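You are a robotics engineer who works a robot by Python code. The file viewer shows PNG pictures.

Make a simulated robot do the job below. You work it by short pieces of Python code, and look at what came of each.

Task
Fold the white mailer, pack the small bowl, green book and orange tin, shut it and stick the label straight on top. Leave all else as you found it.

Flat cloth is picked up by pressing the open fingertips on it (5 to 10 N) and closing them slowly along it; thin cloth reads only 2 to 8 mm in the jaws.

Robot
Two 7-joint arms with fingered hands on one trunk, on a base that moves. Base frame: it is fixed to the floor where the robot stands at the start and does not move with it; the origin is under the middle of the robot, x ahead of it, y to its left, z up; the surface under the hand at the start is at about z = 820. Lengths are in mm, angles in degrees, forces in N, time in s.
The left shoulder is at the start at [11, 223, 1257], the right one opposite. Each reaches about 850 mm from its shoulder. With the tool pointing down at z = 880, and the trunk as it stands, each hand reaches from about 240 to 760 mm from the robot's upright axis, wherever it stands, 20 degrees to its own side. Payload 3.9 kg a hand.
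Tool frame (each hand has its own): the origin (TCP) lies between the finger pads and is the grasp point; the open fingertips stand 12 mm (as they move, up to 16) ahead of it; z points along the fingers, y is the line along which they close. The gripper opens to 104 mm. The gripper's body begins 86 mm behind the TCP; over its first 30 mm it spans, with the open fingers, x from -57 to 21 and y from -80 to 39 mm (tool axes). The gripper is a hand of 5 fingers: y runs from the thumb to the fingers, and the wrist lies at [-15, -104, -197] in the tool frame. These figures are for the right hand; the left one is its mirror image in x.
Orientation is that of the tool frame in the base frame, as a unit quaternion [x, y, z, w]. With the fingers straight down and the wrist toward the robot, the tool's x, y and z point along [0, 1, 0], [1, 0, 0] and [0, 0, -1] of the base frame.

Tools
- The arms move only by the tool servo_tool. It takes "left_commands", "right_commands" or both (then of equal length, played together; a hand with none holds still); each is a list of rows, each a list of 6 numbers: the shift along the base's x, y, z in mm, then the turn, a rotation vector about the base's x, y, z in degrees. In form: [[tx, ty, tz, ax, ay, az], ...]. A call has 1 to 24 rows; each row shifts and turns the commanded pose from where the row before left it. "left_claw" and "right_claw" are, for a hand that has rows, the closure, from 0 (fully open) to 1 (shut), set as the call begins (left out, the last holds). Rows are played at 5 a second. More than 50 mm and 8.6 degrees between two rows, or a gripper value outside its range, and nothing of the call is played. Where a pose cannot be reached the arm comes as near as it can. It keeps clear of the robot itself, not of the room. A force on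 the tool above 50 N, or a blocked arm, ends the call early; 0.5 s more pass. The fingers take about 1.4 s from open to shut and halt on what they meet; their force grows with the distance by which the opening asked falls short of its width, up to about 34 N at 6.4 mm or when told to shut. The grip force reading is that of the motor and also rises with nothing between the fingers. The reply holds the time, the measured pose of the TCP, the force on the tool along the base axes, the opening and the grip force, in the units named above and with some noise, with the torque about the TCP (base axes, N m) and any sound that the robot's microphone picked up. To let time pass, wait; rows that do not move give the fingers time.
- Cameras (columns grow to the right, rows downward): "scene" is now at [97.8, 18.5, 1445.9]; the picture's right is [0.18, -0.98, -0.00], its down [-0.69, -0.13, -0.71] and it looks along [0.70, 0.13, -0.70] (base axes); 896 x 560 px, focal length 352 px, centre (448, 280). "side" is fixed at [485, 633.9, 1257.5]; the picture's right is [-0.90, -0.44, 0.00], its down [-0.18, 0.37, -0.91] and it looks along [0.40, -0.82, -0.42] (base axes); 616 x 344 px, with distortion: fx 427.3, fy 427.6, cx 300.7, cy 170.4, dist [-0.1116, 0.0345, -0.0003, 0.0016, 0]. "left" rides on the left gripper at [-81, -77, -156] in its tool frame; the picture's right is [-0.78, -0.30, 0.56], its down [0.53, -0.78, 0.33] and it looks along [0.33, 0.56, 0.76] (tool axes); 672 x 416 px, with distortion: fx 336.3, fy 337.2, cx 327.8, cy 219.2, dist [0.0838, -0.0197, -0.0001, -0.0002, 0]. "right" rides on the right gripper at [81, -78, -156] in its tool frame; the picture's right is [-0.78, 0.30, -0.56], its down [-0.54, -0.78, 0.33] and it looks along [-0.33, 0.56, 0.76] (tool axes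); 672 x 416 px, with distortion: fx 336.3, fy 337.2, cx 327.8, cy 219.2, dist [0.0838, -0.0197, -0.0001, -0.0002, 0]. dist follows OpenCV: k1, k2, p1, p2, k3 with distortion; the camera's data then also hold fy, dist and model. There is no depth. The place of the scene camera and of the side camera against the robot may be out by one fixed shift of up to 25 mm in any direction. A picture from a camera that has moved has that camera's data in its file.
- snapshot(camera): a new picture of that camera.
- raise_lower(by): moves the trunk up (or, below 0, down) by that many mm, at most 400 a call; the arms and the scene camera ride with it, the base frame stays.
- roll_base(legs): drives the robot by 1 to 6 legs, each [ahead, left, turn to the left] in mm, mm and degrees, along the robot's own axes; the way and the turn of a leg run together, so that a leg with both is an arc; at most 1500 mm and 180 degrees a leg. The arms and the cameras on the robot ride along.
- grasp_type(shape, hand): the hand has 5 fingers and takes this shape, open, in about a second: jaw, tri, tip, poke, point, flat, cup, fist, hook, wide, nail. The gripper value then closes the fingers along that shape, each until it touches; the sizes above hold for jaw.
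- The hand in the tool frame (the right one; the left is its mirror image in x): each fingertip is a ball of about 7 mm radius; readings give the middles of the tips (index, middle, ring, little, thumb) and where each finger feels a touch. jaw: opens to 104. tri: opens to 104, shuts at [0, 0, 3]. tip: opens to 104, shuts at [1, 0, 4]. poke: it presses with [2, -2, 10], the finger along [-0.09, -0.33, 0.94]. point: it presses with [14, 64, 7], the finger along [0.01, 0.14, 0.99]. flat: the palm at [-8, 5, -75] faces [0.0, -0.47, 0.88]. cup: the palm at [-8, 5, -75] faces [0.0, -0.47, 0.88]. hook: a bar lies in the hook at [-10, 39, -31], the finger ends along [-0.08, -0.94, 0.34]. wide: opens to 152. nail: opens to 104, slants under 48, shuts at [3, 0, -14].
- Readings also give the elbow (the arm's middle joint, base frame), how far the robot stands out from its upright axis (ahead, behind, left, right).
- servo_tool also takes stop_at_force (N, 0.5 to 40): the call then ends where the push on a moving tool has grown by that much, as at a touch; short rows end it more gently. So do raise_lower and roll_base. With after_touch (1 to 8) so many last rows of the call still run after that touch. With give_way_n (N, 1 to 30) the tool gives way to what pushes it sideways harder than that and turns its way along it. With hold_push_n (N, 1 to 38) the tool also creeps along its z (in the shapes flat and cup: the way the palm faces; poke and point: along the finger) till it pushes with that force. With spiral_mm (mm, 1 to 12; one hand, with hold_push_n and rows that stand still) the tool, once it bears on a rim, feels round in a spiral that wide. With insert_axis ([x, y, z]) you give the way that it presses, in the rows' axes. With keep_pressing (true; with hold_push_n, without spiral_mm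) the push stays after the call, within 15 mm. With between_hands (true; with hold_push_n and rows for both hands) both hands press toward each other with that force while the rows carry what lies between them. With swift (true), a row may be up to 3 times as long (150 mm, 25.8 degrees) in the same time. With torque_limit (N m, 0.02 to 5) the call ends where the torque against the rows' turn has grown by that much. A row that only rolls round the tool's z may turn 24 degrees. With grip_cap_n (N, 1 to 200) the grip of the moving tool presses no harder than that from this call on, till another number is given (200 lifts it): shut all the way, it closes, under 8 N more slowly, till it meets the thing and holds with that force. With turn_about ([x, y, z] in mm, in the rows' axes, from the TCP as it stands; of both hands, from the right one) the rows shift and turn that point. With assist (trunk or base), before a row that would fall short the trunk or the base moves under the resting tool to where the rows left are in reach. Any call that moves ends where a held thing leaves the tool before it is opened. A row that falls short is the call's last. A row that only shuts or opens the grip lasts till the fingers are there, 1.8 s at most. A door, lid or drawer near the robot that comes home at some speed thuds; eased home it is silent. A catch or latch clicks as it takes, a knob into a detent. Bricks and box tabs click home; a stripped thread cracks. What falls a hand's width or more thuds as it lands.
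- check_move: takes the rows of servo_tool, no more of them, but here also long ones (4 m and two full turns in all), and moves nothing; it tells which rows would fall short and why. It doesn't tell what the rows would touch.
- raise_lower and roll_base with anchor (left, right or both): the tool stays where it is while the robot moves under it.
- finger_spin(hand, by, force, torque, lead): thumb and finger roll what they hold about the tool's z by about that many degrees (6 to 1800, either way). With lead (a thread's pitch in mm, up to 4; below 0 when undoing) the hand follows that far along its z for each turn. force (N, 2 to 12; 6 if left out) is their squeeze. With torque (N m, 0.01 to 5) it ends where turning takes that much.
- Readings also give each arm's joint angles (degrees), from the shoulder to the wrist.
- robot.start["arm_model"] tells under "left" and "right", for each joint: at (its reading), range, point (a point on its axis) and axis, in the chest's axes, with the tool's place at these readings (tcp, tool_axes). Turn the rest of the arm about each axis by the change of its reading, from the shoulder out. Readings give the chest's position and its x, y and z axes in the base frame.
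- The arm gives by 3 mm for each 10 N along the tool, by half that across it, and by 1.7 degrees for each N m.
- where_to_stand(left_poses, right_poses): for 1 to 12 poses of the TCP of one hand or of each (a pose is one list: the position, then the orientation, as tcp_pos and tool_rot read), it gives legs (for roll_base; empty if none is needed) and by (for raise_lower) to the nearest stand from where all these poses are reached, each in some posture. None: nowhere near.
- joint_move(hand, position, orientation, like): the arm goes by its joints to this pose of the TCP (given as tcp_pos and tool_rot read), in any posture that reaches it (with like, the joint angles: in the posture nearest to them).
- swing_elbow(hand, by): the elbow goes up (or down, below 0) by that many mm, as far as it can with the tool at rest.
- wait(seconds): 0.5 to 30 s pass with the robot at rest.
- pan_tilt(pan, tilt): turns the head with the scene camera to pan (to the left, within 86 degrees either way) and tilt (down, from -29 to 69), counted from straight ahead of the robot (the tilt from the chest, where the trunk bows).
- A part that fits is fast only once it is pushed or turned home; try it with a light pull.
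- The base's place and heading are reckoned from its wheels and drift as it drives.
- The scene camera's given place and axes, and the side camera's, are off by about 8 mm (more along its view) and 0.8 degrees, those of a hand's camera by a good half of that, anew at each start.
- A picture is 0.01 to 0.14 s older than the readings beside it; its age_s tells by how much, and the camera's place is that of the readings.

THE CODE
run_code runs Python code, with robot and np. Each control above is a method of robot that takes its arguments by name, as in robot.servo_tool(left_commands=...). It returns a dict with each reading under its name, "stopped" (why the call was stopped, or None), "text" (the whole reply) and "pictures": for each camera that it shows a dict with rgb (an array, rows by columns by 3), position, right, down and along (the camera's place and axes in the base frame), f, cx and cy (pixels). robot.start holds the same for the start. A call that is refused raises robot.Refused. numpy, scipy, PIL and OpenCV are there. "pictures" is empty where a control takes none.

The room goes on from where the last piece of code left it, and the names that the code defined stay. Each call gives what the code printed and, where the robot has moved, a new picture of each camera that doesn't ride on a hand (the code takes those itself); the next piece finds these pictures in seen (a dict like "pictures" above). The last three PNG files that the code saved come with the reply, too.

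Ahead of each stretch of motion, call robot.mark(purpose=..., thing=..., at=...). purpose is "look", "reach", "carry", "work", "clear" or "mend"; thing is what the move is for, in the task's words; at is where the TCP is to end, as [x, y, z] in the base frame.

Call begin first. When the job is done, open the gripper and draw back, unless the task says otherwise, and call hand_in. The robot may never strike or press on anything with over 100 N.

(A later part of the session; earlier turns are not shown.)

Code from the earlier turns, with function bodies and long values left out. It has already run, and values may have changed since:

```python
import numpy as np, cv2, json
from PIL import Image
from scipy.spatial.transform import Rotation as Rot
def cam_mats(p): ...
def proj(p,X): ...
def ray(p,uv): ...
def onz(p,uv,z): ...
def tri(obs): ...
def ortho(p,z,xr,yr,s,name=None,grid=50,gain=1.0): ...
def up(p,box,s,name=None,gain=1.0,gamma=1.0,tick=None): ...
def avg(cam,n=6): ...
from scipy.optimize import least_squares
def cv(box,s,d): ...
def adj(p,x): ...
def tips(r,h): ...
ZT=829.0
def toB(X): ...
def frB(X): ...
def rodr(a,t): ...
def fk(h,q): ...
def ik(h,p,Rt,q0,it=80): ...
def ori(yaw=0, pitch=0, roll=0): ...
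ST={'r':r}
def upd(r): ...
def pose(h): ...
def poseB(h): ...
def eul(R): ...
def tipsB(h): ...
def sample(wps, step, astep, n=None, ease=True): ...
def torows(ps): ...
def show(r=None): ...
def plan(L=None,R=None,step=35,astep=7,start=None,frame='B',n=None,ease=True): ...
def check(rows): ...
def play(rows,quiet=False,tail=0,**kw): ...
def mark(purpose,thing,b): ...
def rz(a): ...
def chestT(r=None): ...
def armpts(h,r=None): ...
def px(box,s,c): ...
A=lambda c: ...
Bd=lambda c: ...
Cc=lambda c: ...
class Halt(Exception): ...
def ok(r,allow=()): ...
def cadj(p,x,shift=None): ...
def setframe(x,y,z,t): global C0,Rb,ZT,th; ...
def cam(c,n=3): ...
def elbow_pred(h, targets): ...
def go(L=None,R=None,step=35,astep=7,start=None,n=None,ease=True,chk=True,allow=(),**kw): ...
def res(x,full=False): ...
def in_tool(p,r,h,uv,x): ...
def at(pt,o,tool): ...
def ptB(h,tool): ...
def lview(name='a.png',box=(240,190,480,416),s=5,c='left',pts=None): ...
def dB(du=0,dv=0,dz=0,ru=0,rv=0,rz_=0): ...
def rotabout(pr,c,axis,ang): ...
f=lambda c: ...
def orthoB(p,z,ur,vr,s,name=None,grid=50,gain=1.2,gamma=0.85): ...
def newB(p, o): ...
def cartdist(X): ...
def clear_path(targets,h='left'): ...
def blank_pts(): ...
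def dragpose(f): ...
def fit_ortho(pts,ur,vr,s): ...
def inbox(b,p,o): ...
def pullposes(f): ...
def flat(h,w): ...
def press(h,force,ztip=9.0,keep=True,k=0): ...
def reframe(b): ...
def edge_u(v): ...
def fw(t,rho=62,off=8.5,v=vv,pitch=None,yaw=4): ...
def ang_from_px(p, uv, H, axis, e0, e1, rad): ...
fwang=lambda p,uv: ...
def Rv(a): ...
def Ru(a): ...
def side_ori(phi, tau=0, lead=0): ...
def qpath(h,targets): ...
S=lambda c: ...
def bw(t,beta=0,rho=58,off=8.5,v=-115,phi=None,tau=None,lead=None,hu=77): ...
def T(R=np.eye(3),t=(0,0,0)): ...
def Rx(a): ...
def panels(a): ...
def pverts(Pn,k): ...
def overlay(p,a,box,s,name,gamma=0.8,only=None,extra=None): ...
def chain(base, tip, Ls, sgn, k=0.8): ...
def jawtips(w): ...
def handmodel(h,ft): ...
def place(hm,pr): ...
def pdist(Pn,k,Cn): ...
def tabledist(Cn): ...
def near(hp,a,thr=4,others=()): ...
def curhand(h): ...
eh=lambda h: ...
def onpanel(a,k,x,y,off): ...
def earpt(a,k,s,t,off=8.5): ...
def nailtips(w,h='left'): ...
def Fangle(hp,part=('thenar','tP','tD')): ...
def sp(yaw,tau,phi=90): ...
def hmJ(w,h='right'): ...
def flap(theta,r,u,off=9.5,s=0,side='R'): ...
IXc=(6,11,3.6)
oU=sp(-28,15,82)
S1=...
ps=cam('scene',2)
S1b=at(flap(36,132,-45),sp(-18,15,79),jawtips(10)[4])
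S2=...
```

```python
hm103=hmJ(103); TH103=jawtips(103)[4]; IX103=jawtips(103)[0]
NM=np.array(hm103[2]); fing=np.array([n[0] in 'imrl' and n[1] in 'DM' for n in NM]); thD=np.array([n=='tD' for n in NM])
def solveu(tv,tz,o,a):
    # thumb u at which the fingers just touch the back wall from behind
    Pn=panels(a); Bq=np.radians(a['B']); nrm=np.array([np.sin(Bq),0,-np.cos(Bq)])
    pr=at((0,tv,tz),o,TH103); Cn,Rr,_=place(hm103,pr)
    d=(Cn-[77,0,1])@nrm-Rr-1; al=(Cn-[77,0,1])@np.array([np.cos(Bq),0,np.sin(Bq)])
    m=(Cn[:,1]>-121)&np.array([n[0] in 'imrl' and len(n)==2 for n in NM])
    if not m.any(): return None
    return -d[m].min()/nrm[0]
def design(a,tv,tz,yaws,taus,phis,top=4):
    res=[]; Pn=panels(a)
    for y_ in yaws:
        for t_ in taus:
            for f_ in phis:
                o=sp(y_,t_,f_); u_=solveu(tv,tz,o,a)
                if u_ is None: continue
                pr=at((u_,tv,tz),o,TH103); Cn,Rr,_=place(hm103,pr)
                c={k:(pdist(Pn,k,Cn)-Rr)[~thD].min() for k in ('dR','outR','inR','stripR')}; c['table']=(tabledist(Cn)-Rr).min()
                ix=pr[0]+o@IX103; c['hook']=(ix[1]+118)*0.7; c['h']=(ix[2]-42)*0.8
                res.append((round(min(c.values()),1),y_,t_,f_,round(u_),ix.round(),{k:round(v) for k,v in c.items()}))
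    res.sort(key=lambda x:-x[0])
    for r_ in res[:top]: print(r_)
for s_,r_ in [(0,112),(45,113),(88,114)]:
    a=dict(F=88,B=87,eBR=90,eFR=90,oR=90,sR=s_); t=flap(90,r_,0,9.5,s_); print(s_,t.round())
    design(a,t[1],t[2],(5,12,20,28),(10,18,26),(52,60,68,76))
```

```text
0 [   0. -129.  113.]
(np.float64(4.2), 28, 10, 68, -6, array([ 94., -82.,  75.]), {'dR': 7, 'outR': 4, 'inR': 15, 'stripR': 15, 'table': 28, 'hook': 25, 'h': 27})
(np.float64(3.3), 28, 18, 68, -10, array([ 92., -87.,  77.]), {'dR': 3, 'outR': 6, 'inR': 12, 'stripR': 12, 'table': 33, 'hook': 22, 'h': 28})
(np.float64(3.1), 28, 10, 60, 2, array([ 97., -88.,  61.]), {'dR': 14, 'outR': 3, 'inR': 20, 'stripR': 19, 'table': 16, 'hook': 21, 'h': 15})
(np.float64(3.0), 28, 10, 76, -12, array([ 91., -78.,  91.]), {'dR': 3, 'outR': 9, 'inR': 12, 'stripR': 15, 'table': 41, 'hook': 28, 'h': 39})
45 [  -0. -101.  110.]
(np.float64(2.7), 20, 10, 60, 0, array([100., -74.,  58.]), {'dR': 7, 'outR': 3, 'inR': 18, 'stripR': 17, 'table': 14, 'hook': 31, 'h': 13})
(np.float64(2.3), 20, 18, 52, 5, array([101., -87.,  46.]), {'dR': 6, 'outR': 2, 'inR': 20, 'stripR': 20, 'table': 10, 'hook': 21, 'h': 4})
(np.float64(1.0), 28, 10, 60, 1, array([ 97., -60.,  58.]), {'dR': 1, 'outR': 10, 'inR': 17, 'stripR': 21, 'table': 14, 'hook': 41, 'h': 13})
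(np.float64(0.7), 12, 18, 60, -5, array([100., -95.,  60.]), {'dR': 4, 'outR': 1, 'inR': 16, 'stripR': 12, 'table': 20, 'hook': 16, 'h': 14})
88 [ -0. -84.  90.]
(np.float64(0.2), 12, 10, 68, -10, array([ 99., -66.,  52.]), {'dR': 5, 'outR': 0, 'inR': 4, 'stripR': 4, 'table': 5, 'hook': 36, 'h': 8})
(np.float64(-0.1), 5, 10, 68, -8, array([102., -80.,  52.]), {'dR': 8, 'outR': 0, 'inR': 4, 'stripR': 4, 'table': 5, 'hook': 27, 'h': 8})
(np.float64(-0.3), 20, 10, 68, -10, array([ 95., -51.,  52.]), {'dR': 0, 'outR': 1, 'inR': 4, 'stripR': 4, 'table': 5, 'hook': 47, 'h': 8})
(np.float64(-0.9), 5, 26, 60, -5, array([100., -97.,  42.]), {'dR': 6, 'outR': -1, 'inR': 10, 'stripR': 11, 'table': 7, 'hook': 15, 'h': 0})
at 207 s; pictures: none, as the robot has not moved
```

```python
K1=at(flap(81,110,54),sp(24,18,60),TH103)
print(near(place(hm103,K1),dict(F=77,B=50,eBR=80,eFR=80,oR=81),thr=6),(K1[0]+K1[1]@IX103).round())
mark('work','white mailer (raise right side wall)',K1[0])
go(R=[S1b],step=18,quiet=True)
go(R=[pr for _,pr,_ in S2[:3]]+[K1],step=20,right_claw=0.0)
print(tipsB('right').round())
ps=cam('scene',2); pr_=cam('right',2)
a3=dict(F=76,B=50,eBR=80,eFR=81,oR=81)
overlay(ps,a3,(400,220,640,420),4,'a.png',only=['back','eBR','base','front','eFR','outR','inR','dR'])
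overlay(pr_,a3,(100,60,560,416),2.4,'b.png',only=['back','eBR','base','front','eFR','outR','inR','dR'])
```

```text
dR:{iP: 0, iM: 3} inR:{tD: 1} [ 155. -118.   57.]
t 211.3 stopped None
l B [-67.3  26.8  21.5] ypr [ -4.4 -11.9   0.4] F [ 6.8  4.2 18.7] M [-0.05 -1.26  0.36] w 92.1 g 0.0 nail
r B [ 105.9 -137.7   83.9] ypr [ 14.4 -28.5  69.7] F [-4.8 -5.4  2.1] M [0.12 0.01 0.25] w 95.6 g 0.1 jaw
  | left_touch: [[-1.3, 68.7, 4.8], -, -, -, [2.2, -35.7, -48.8]]
  | right_touch: [-, -, -, -, [1.0, -64.9, 8.4]]
  | right joints allow a turn about the tool's z of: [80.0, -60.0]
  | stops so far: 2
[[ 157. -120.   60.]
 [ 151. -127.   46.]
 [ 146. -136.   34.]
 [ 145. -160.   29.]
 [  55. -149.  110.]]
at 212 s; pictures: scene, side, a.png, b.png
```

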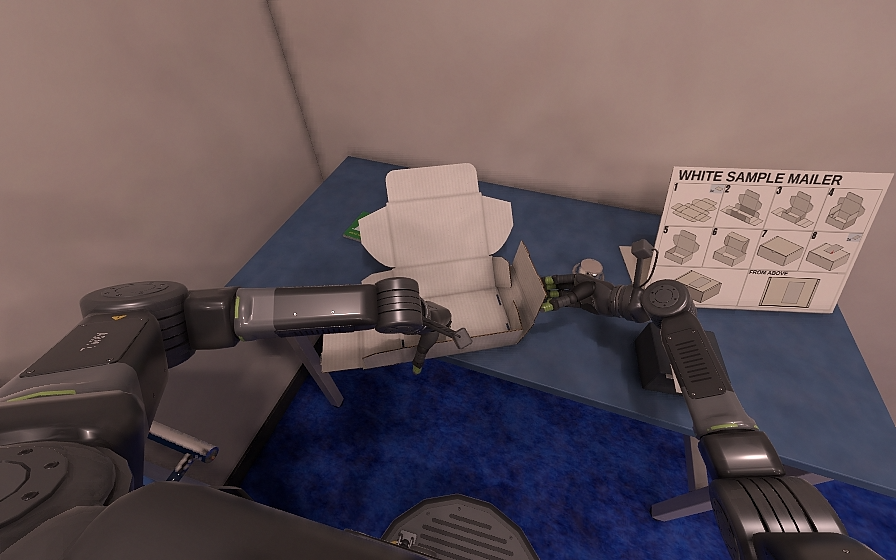

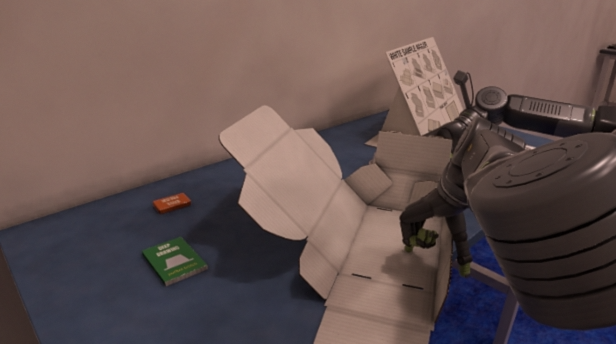

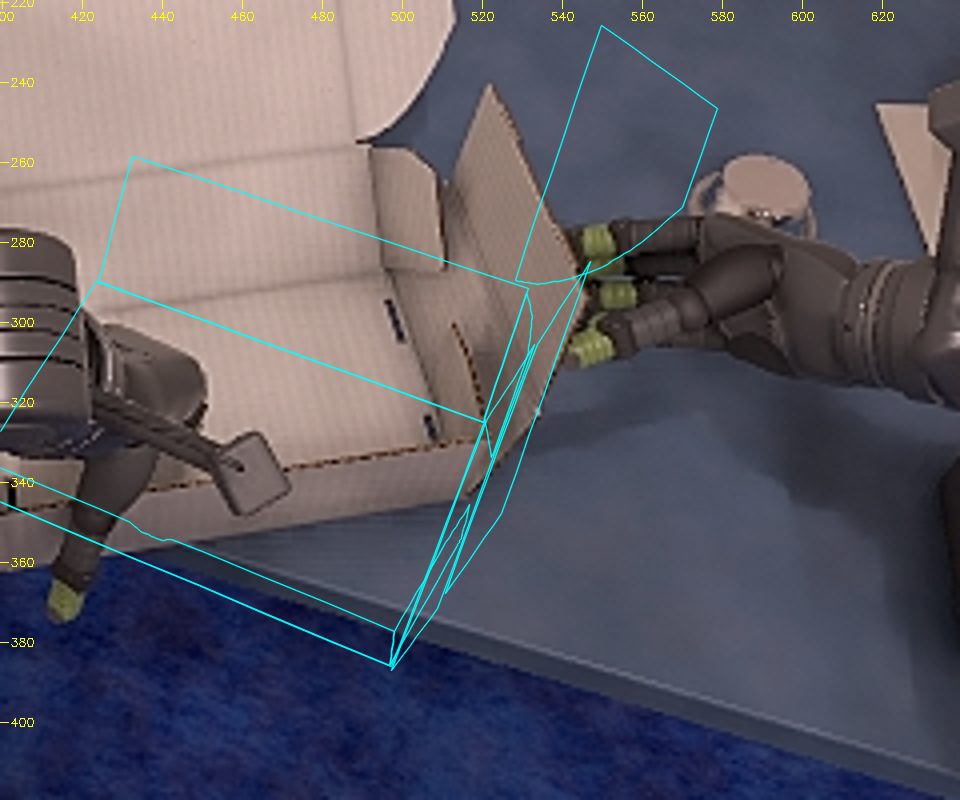

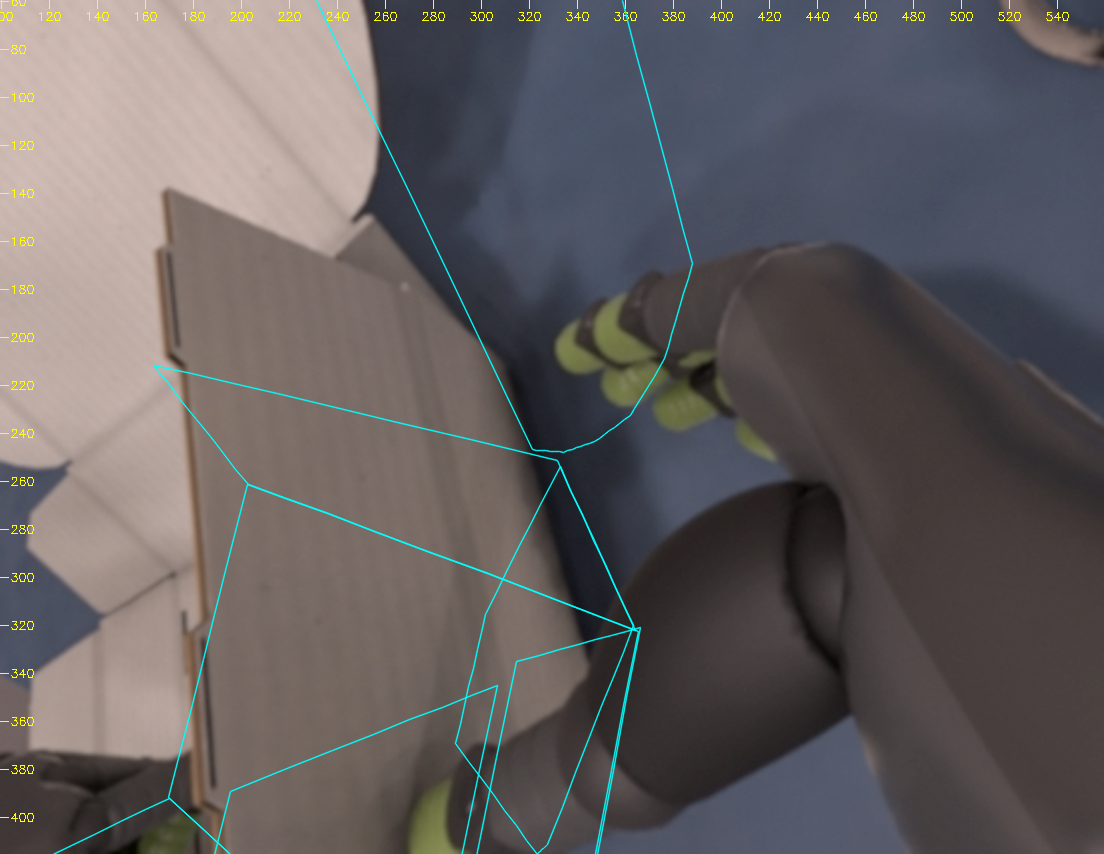

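```python
r=upd(robot.wait(seconds=0.5)); show(r)
ps=cam('scene',3); pr_=cam('right',3); pd=cam('side',3); pl=cam('left',3)
orthoB(ps,2,(-130,200),(-200,200),2.8,'c.png')
Image.fromarray(up(pr_,(140,280,400,416),4.2,gamma=0.7,tick=20)).save('a.png')
Image.fromarray(up(pl,(200,0,672,330),2.3,gamma=0.7,tick=20)).save('b.png')
```

```text
t 214.7 stopped None
l B [-67.2  26.4  21.7] ypr [ -4.6 -11.9   0.1] F [ 3.9  3.8 19.4] M [-0.09 -1.36  0.25] w 87.7 g 0.2 nail
r B [ 106.7 -137.8   84.1] ypr [ 14.3 -28.1  69.7] F [-4.4 -4.5  1.3] M [ 0.12 -0.08  0.26] w 91.9 g 0.1 jaw
  | left_mean force: [5.59, 0.54, 19.41]
  | left_touch: [[-3.3, 66.1, 6.4], -, -, -, [2.3, -37.0, -47.5]]
  | right_mean force: [-5.44, -1.79, 0.67]
  | right_touch: [-, -, -, -, [3.9, -66.3, 6.9]]
  | stops so far: 2
at 217 s; pictures: scene, side, c.png, a.png, b.png
```

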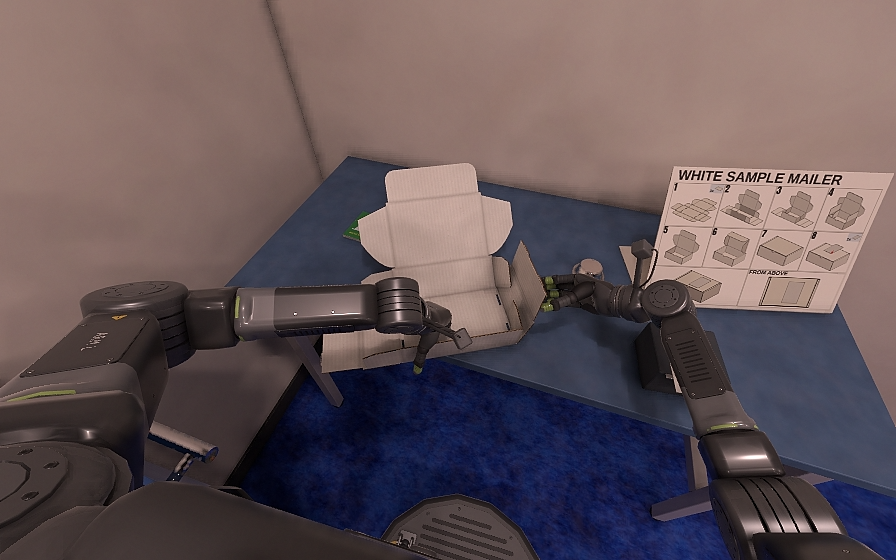

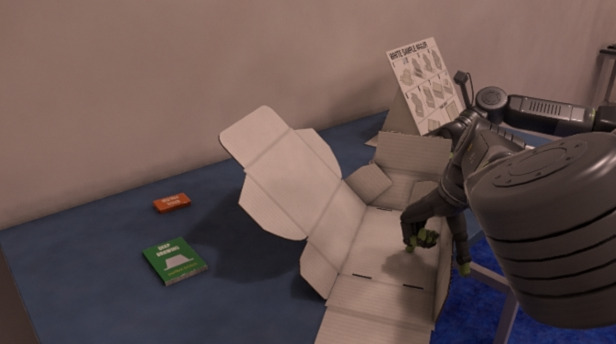

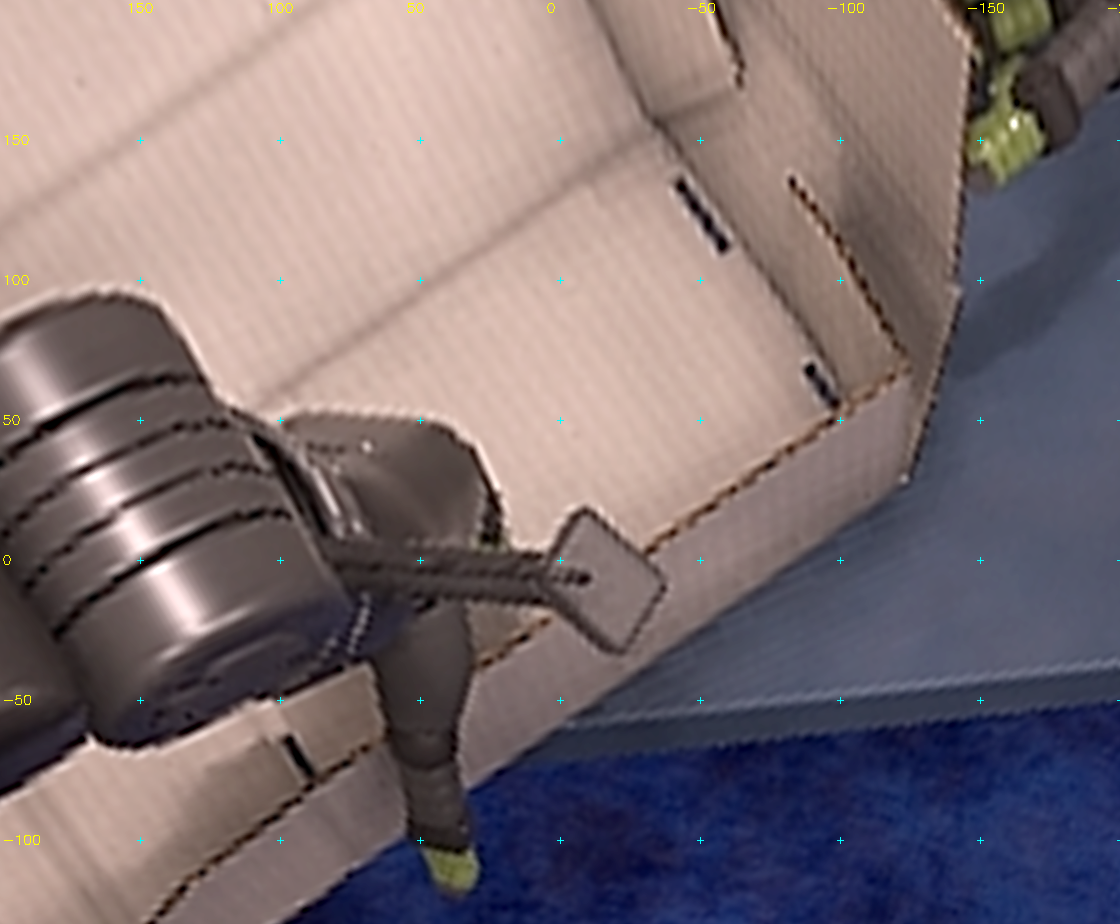

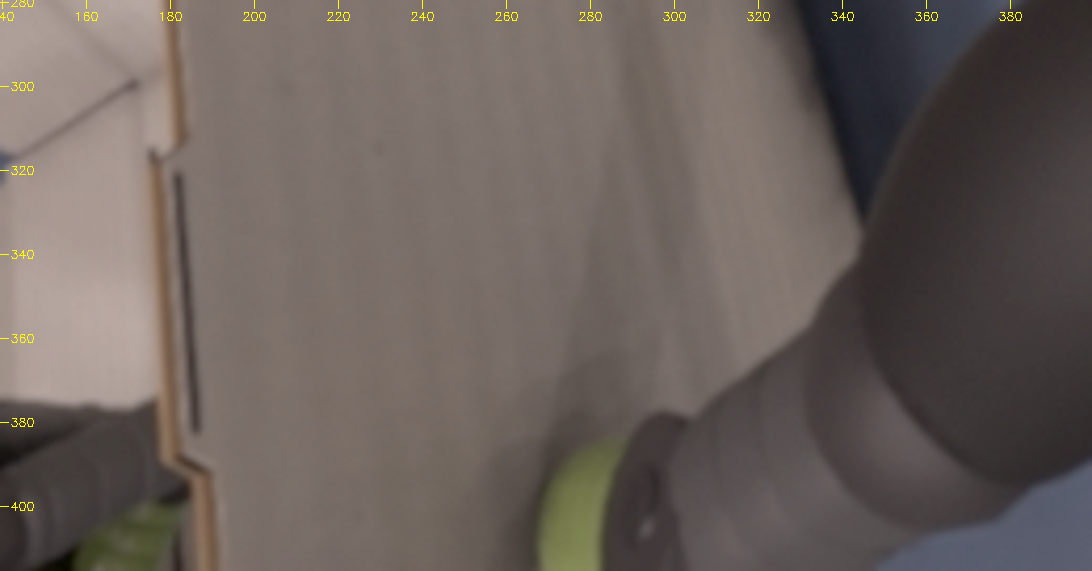

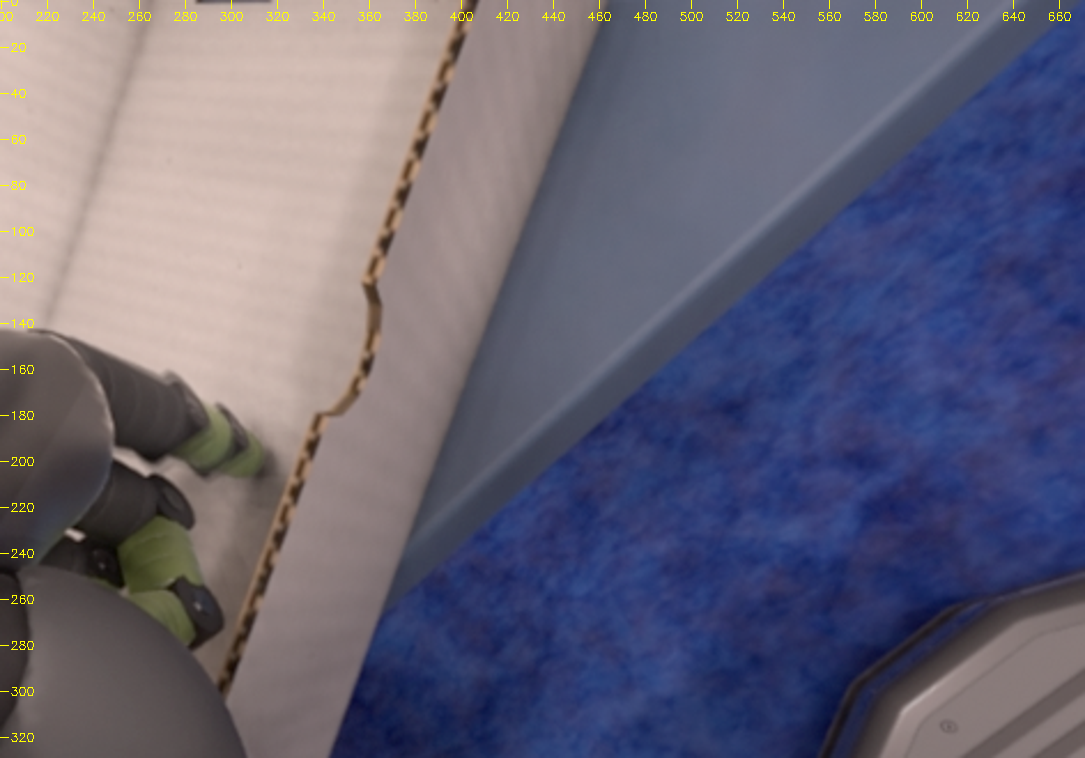

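```python
pR,oR=poseB('right')
Rw=[(pR+[-18,-16,0],oR),(np.array([40,-215,82.]),sp(4,18,70)),(np.array([-45,-275,70.]),sp(-14,15,78)),(np.array([-75,-300,55.]),sp(-20,15,80))]
mark('mend','white mailer (let go of the caught side flap)',Rw[-1][0])
go(R=Rw,step=22)
ps=cam('scene',2)
orthoB(ps,2,(-130,200),(-200,200),2.8,'c.png');
```

```text
t 221.3 stopped None
l B [-68.4  21.7  24. ] ypr [ -5.7 -11.7  -0.6] F [ 1.5 -3.3 19.4] M [-0.26 -1.24 -0.13] w 87.4 g 0.0 nail
r B [ -74.1 -299.6   54. ] ypr [-23.1  -9.9  74.6] F [-0.3  0.3 -0.4] M [-0.    0.02  0.01] w 99.7 g 0.2 jaw
  | left_touch: [[-3.7, 60.3, 9.3], -, -, -, [0.7, -37.4, -46.9]]
  | right joints allow a turn about the tool's z of: [150.0, -310.0]
  | stops so far: 2
at 222 s; pictures: scene, side, c.png
```

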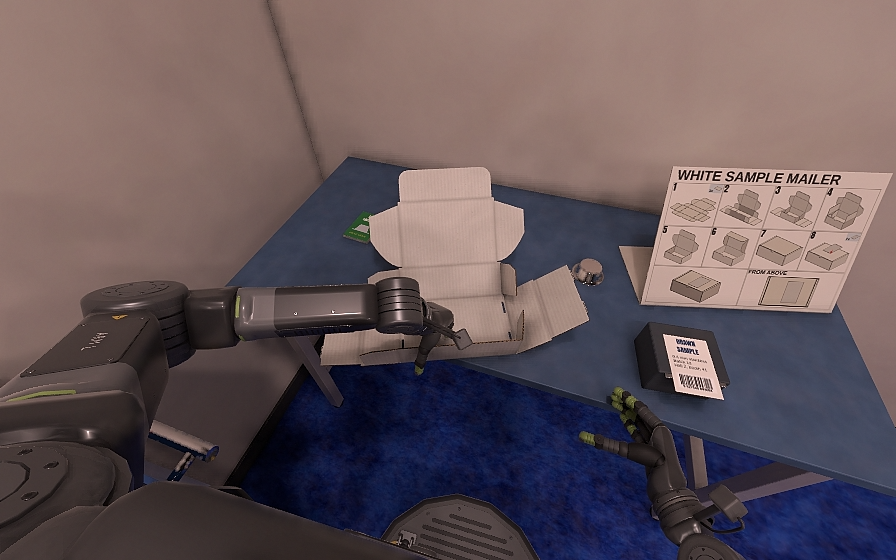

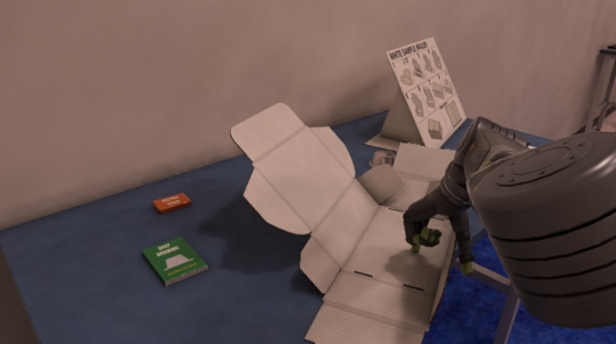

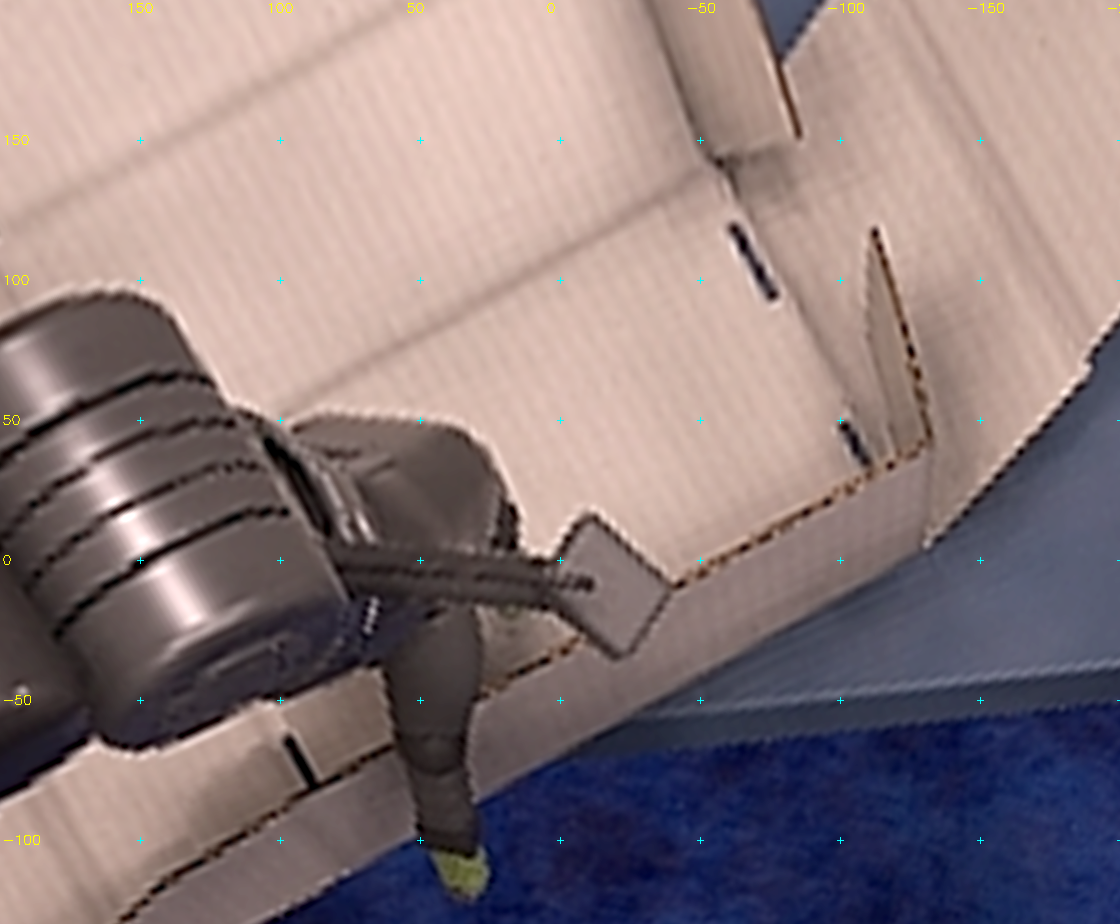

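```python
def inb(pr,b):
    Rz=rz(b[2]); return (Rz@pr[0]+np.array([b[0],b[1],0.]),Rz@pr[1])
bcur=(16.0,10.8,29.4)
pin=(np.array([-82.4,-3,48.6]),ori(0,7,0)); pinB=inb(pin,bcur)
btar=(28,8,2); pinT=inb(pin,btar)
pL,oL=poseB('left')
print(pinB[0],pinT[0],clear_path([(pL+[0,0,35],oL),pinB,pinT]))
mark('mend','white mailer (take its front wall)',pinB[0])
go(L=[(pL+[-3,-3,38],ori(8,-6,0))],quiet=True,step=20)
r=ok(upd(robot.grasp_type(shape='jaw',hand='left')))
go(L=[pinB],step=20)
pl=lview('a.png',(150,60,560,416),2.6)
```

```text
[-54.31530678 -32.26411073  48.6       ] [-54.24510566   2.12610899  48.6       ] (83, array([ 417.,  386., 1112.]), array([ 424.,   89., 1052.]), array([ 46.,  44., -86., 117.,   7., -67.,  79.]))
t 225.8 stopped None
l B [-54.1 -33.4  47.6] ypr [29.6  7.1  0.2] F [-1.4  0.2 -0.7] M [0.02 0.01 0.  ] w 103.1 g 0.0 jaw
r B [ -74.2 -298.4   53.4] ypr [-23.2  -9.8  74.5] F [ 0.2 -0.9  0. ] M [ 0.    0.   -0.02] w 99.7 g 0.1 jaw
  | left joints allow a turn about the tool's z of: [100.0, -20.0]
  | stops so far: 2
at 226 s; pictures: scene, side, a.png
```

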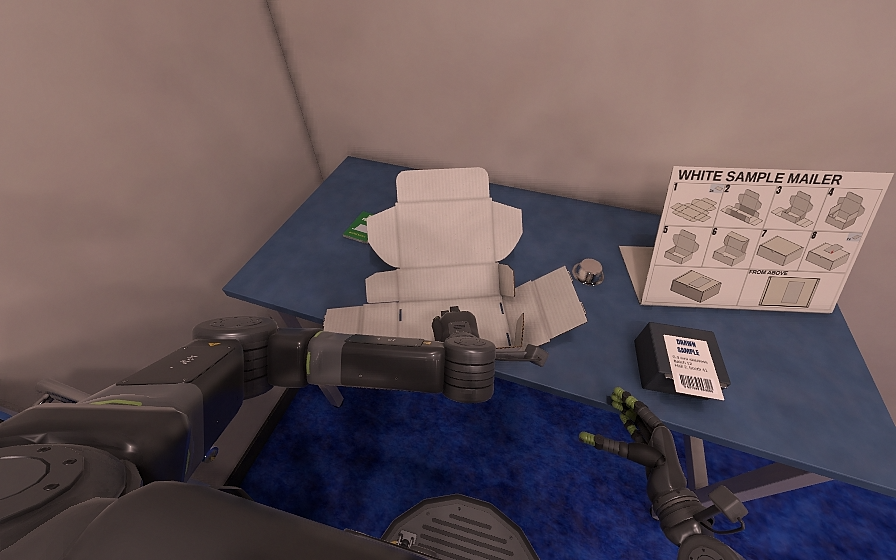

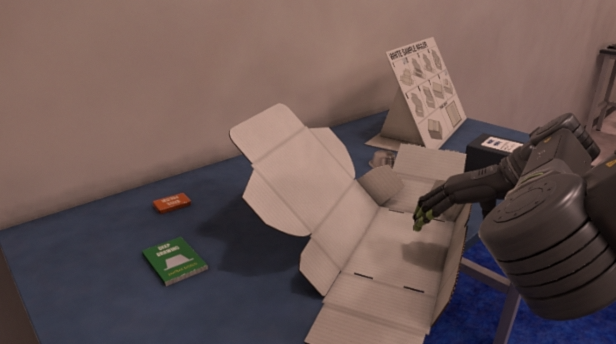

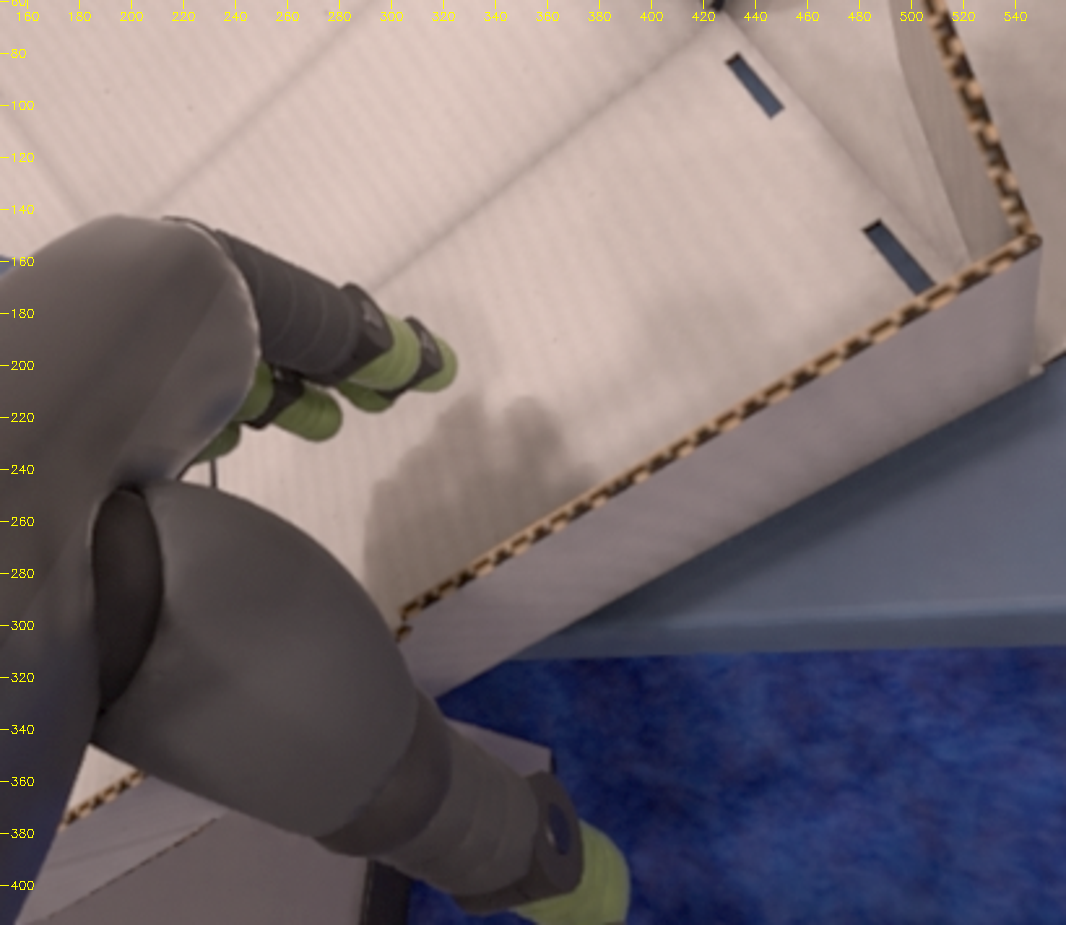

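```python
print(toB(onz(pl,[(305,296),(545,152)],ZT+76)).round(1), toB(onz(pl,[(431,82),(447,103),(485,146)],ZT+2)).round(1))
r=ok(play({'left_commands':[dB()]},left_claw=1.0))
print(ST['r']['left_fingertips'])
mark('mend','white mailer (turn it back)',pinT[0])
go(L=[(pinT[0]+[0,0,0.5],pinT[1])],step=15,astep=5)
ps=cam('scene',2); pl=lview('a.png',(150,0,672,416),2.1)
orthoB(ps,2,(-100,200),(-300,200),2.3,'c.png');
```

```text
[[ -70.1  -44.2   76. ]
 [ -18.3 -135.3   76. ]] [[116.6 -57.3   2. ]
 [ 90.3 -71.2   2. ]
 [ 45.7 -97.2   2. ]]
t 230.7 stopped None
l B [-54.5 -32.6  46.4] ypr [29.6  7.1  0.3] F [-0.8  1.1  1.4] M [ 0.12 -0.04  0.05] w 0.0 g 34.0 jaw
r B [ -74.4 -298.    53.5] ypr [-23.2  -9.8  74.5] F [-0.3  0.1 -0.2] M [-0.03  0.01  0.  ] w 99.7 g 0.1 jaw
  | left_mean force: [0.03, -0.07, 0.01]
  | left_touch: [[-10.8, 32.9, -17.8], [6.0, -7.6, 4.1], -, -, [-5.9, 13.8, -3.9]]
  | right_mean force: [0.01, -0.03, -0.09]
  | left joints allow a turn about the tool's z of: [100.0, -20.0]
  | stops so far: 2
[[-3.0, 29.0, 6.0], [10.1, -5.7, -0.2], [26.4, 20.3, 0.6], [43.5, 21.7, -12.9], [-10.7, 12.5, -4.0]]
t 232.7 stopped None
l B [-53.6   2.3  49.8] ypr [ 2.3  7.2 -0.4] F [-0.   0.5  0.4] M [-0.   -0.06  0.07] w 5.1 g 34.5 jaw
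r B [ -74.3 -298.3   54.4] ypr [-23.2  -9.8  74.5] F [-0.1 -0.3  0.7] M [ 0.01 -0.03  0.  ] w 99.7 g 0.0 jaw
  | left_touch: [[-6.9, 26.2, 3.4], [4.7, -8.4, -2.1], -, -, [-7.4, 20.3, -8.2]]
  | left joints allow a turn about the tool's z of: [60.0, -100.0]
  | stops so far: 2
at 233 s; pictures: scene, side, a.png, c.png
```

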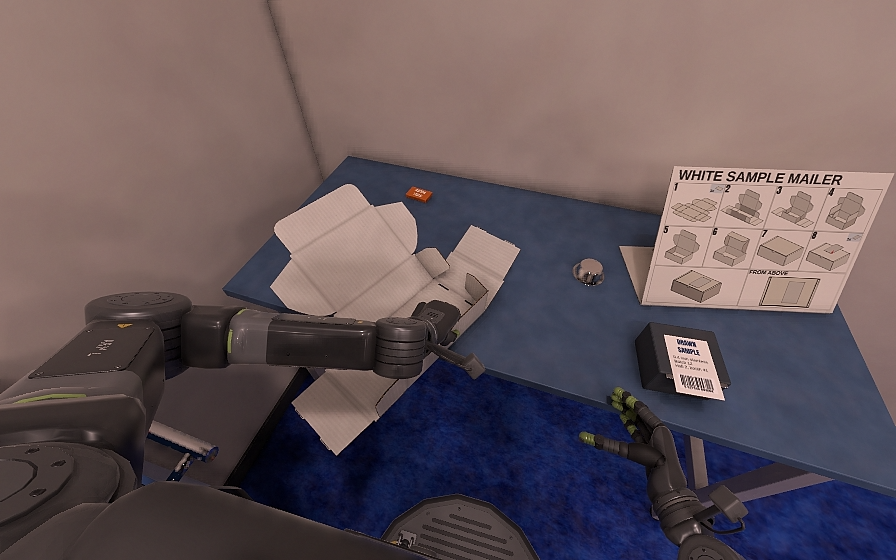

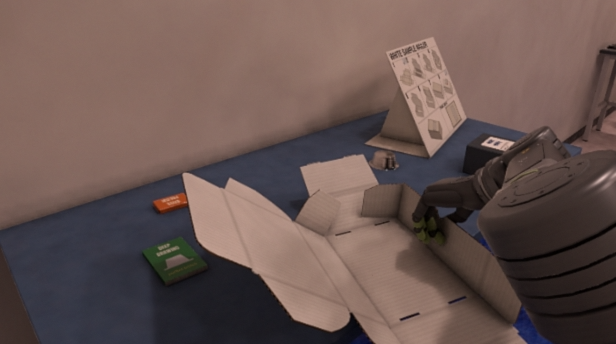

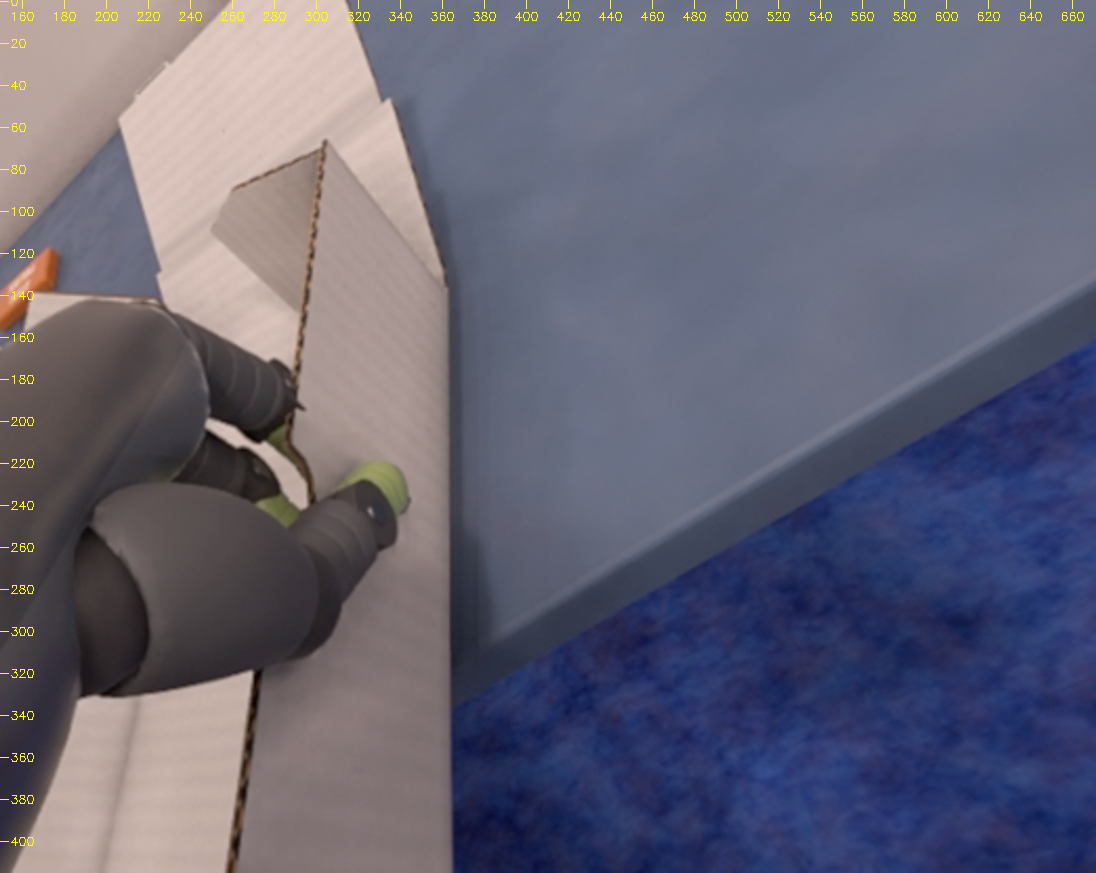

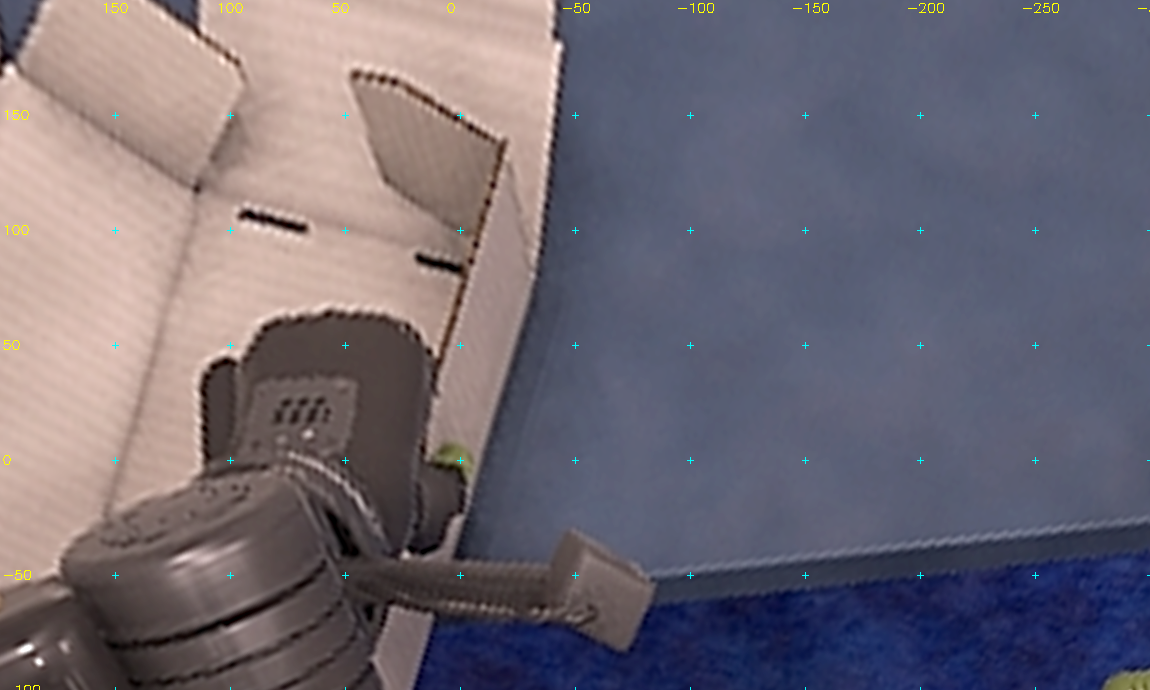

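```python
pd=cam('side',3); ps=cam('scene',3)
Image.fromarray(up(pd,(280,140,540,344),4.2,gamma=0.8,tick=20)).save('a.png')
Image.fromarray(up(ps,(250,170,550,470),3.4,gamma=0.8,tick=20)).save('b.png')
print(ST['r']['left_fingertips'])
```

```text
[[-1.6, 25.9, 4.4], [10.6, -5.9, -1.2], [26.9, 9.3, -0.1], [43.1, 11.7, -12.0], [-13.0, 18.9, -7.6]]
at 233 s; pictures: a.png, b.png
```

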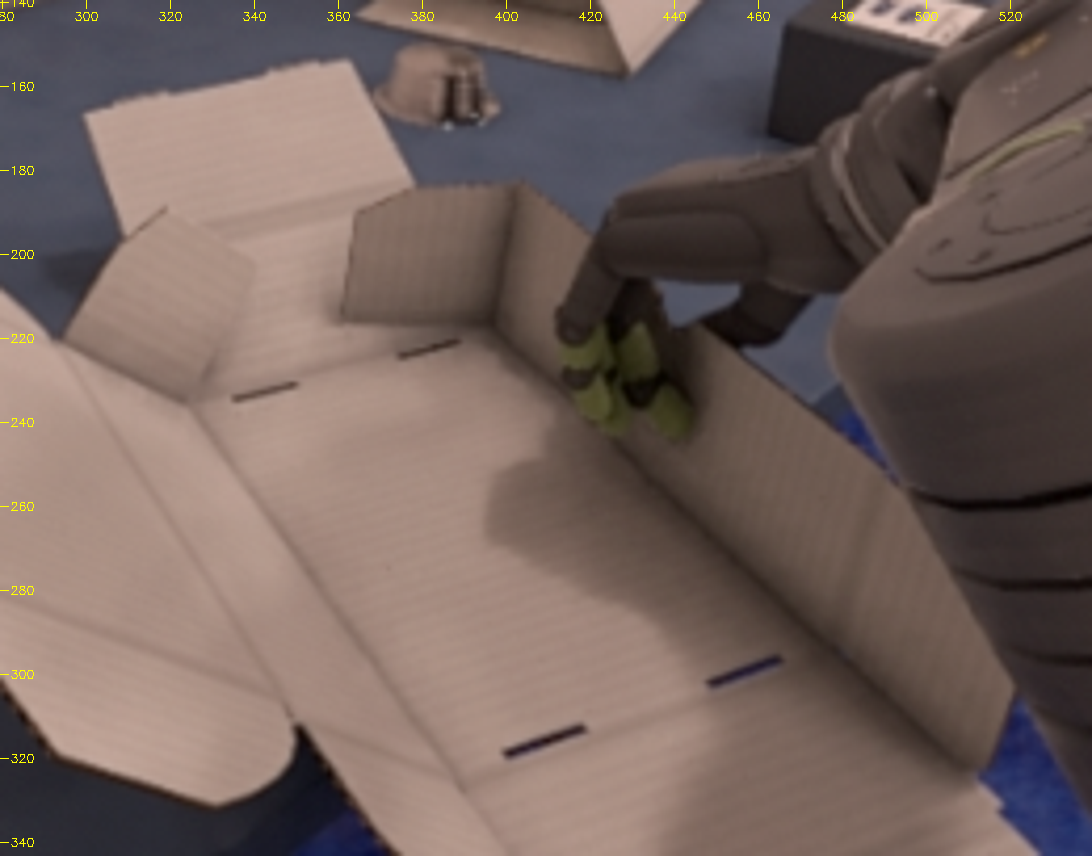

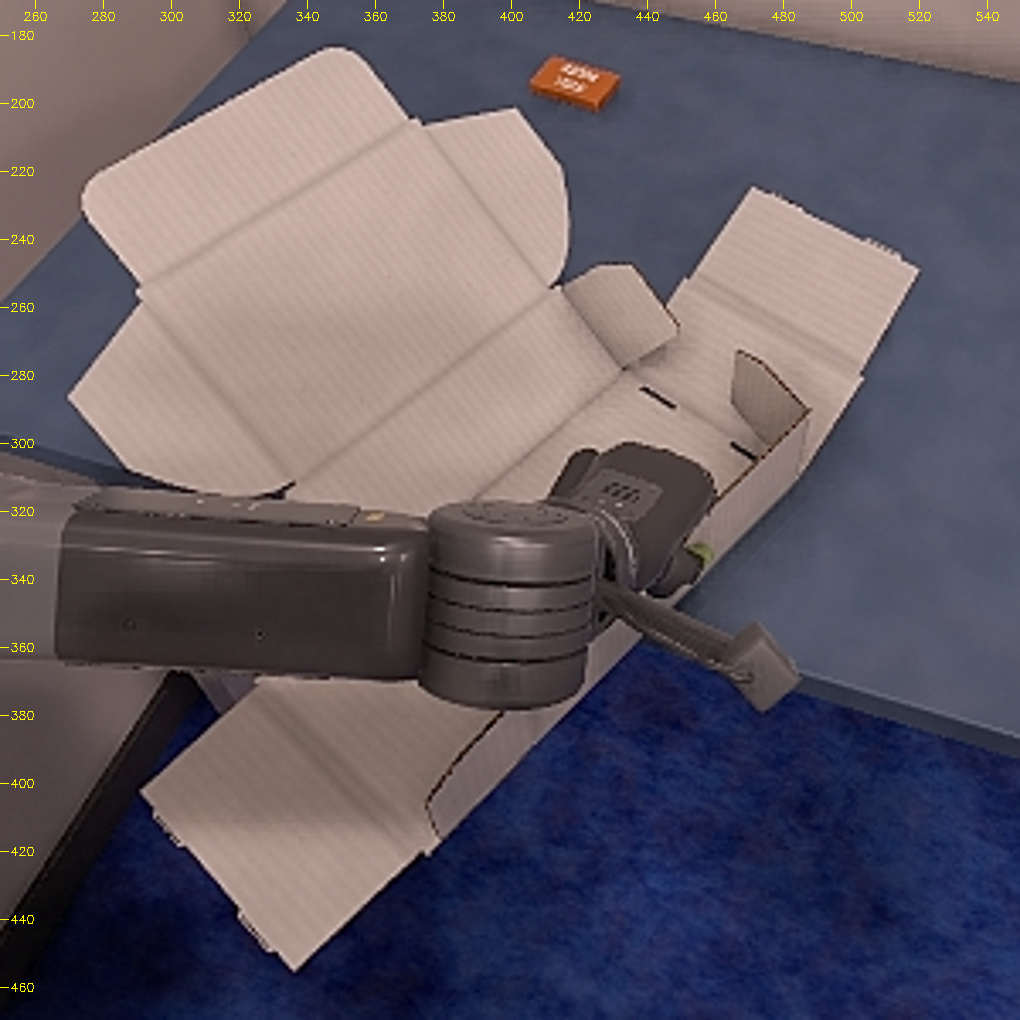

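```python
def fitbox(obs,x0,a0,free,full=False):
    # obs: (picture, box, scale, [(panel,x,y,X,Y),...]); X,Y in the enlarged picture
    def unpack(z):
        n=6 if full else 3; a=dict(a0); a.update(zip(free,z[n:]))
        R=Rot.from_euler('ZYX',[z[2],z[4] if full else 0,z[5] if full else 0],degrees=True).as_matrix(); t=np.array([z[0],z[1],z[3] if full else 0]); return a,R,t
    def f(z):
        a,R,t=unpack(z); Pn=panels(a); res=[]
        for p,box,s,L in obs:
            X=np.array([R@(Pn[k][0]@np.array([x,y,0,1.]))[:3]+t for k,x,y,_,_ in L]); uv=np.array([(c[3]/s+box[0]-.5,c[4]/s+box[1]-.5) for c in L])
            res.append((proj(p,frB(X))-uv).ravel())
        return np.concatenate(res)
    z0=list(x0)+([0,0,0] if full else [])+[a0.get(k,0) for k in free]
    so=least_squares(f,z0,loss='soft_l1'); a,R,t=unpack(so.x)
    print('pose',so.x[:6 if full else 3].round(1),{k:round(float(a[k]),1) for k in free},'rms',np.sqrt((so.fun**2).mean()).round(2),'max',np.abs(so.fun).max().round(1))
    return so.x,a
obs=[(pd,(280,140),4.2,[('base',56,-112.5,233,399),('base',26,-112.5,298,385),('base',-26,-112.5,399,356),('base',-56,-112.5,460,341),('base',56,112.5,504,754),('base',26,112.5,585,728),('base',-26,112.5,708,685),('base',-56,112.5,781,659),('inR',74.5,71,85,116),('inR',74.5,-71,349,61),('front',77,118,524,180),('eFR',70,-2.5,342,320)]),
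     (ps,(250,170),3.4,[('base',56,-112.5,641,388),('base',26,-112.5,675,407),('inR',74.5,71,753,186),('inR',74.5,-71,919,270),('outR',78,-78.5,864,378),('inL',74.5,71,294,970),('inL',74.5,-71,141,793),('outL',78,78.5,429,856),('lid',150,-110,417,118),('lid',150,110,136,293),('front',77,118,810,410),('eBR',70,2.5,679,330)])]
x,a=fitbox(obs,(-30,85,77),dict(F=85,B=50,oR=20,eFR=75,eBR=75),['F','B','oR','eFR','eBR'],full=True)
```

```text
pose [-18.1  73.8  72.9   8.    3.6  -0.4] {'F': 83.1, 'B': 37.9, 'oR': 30.0, 'eFR': 72.2, 'eBR': 79.2} rms 0.97 max 2.7
at 233 s; pictures: none, as the robot has not moved
```

```python
pL,oL=poseB('left')
rel=(rz(-x[2])@(pL-[x[0],x[1],0]),rz(-x[2])@oL); print('TCP in blank',rel[0].round(1),eul(rel[1]).round(1))
btar=(15,25,0)
path=[inb(rel,(x[0]+(btar[0]-x[0])*f,x[1]+(btar[1]-x[1])*f,x[2]+(btar[2]-x[2])*f)) for f in (0.25,0.5,0.75,1.0)]
# keep the hand on a straight line instead of the blank's centre
pe=path[-1][0]; path=[(pL+(pe-pL)*f+[0,0,2*min(1,2*f)],o) for f,(p,o) in zip((0.25,0.5,0.75,1.0),path)]
print([p.round() for p,o in path]); print(clear_path(path)); qpath('left',path)
Image.fromarray(up(ps,(600,300,760,420),6,gamma=0.7,tick=20)).save('a.png')
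pr_=cam('right',2); Image.fromarray(up(pr_,(300,0,672,250),3,gamma=0.7,tick=20)).save('b.png')
```

```text
TCP in blank [-78.8  12.9  49.8] [-70.6   7.2  -0.4]
[array([-56.,  11.,  51.]), array([-59.,  20.,  52.]), array([-61.,  29.,  52.]), array([-64.,  38.,  52.])]
(112, array([ 491.,  342., 1300.]), array([ 578.,  170., 1065.]), array([  98.,   38., -146.,   96.,   15.,   20.,   56.]))
[-56.  11.  51.] q [ 48.  52. -85. 116.  15. -48.  61.] err 0.0 elbow [-344.  301.  314.] J6 [-175.   62.  233.]
[-59.  20.  52.] q [ 56.  56. -92. 112.  36. -30.  34.] err 0.0 elbow [-344.  316.  345.] J6 [-156.  106.  234.]
[-61.  29.  52.] q [  70.   55. -107.  104.   83.  -18.  -18.] err 0.0 elbow [-322.  318.  383.] J6 [-127.  141.  234.]
[-64.  38.  52.] q [ 58.  54. -88.  95. 110. -38. -61.] err 0.0 elbow [-330.  311.  349.] J6 [-91. 165. 234.]
at 233 s; pictures: a.png, b.png
```

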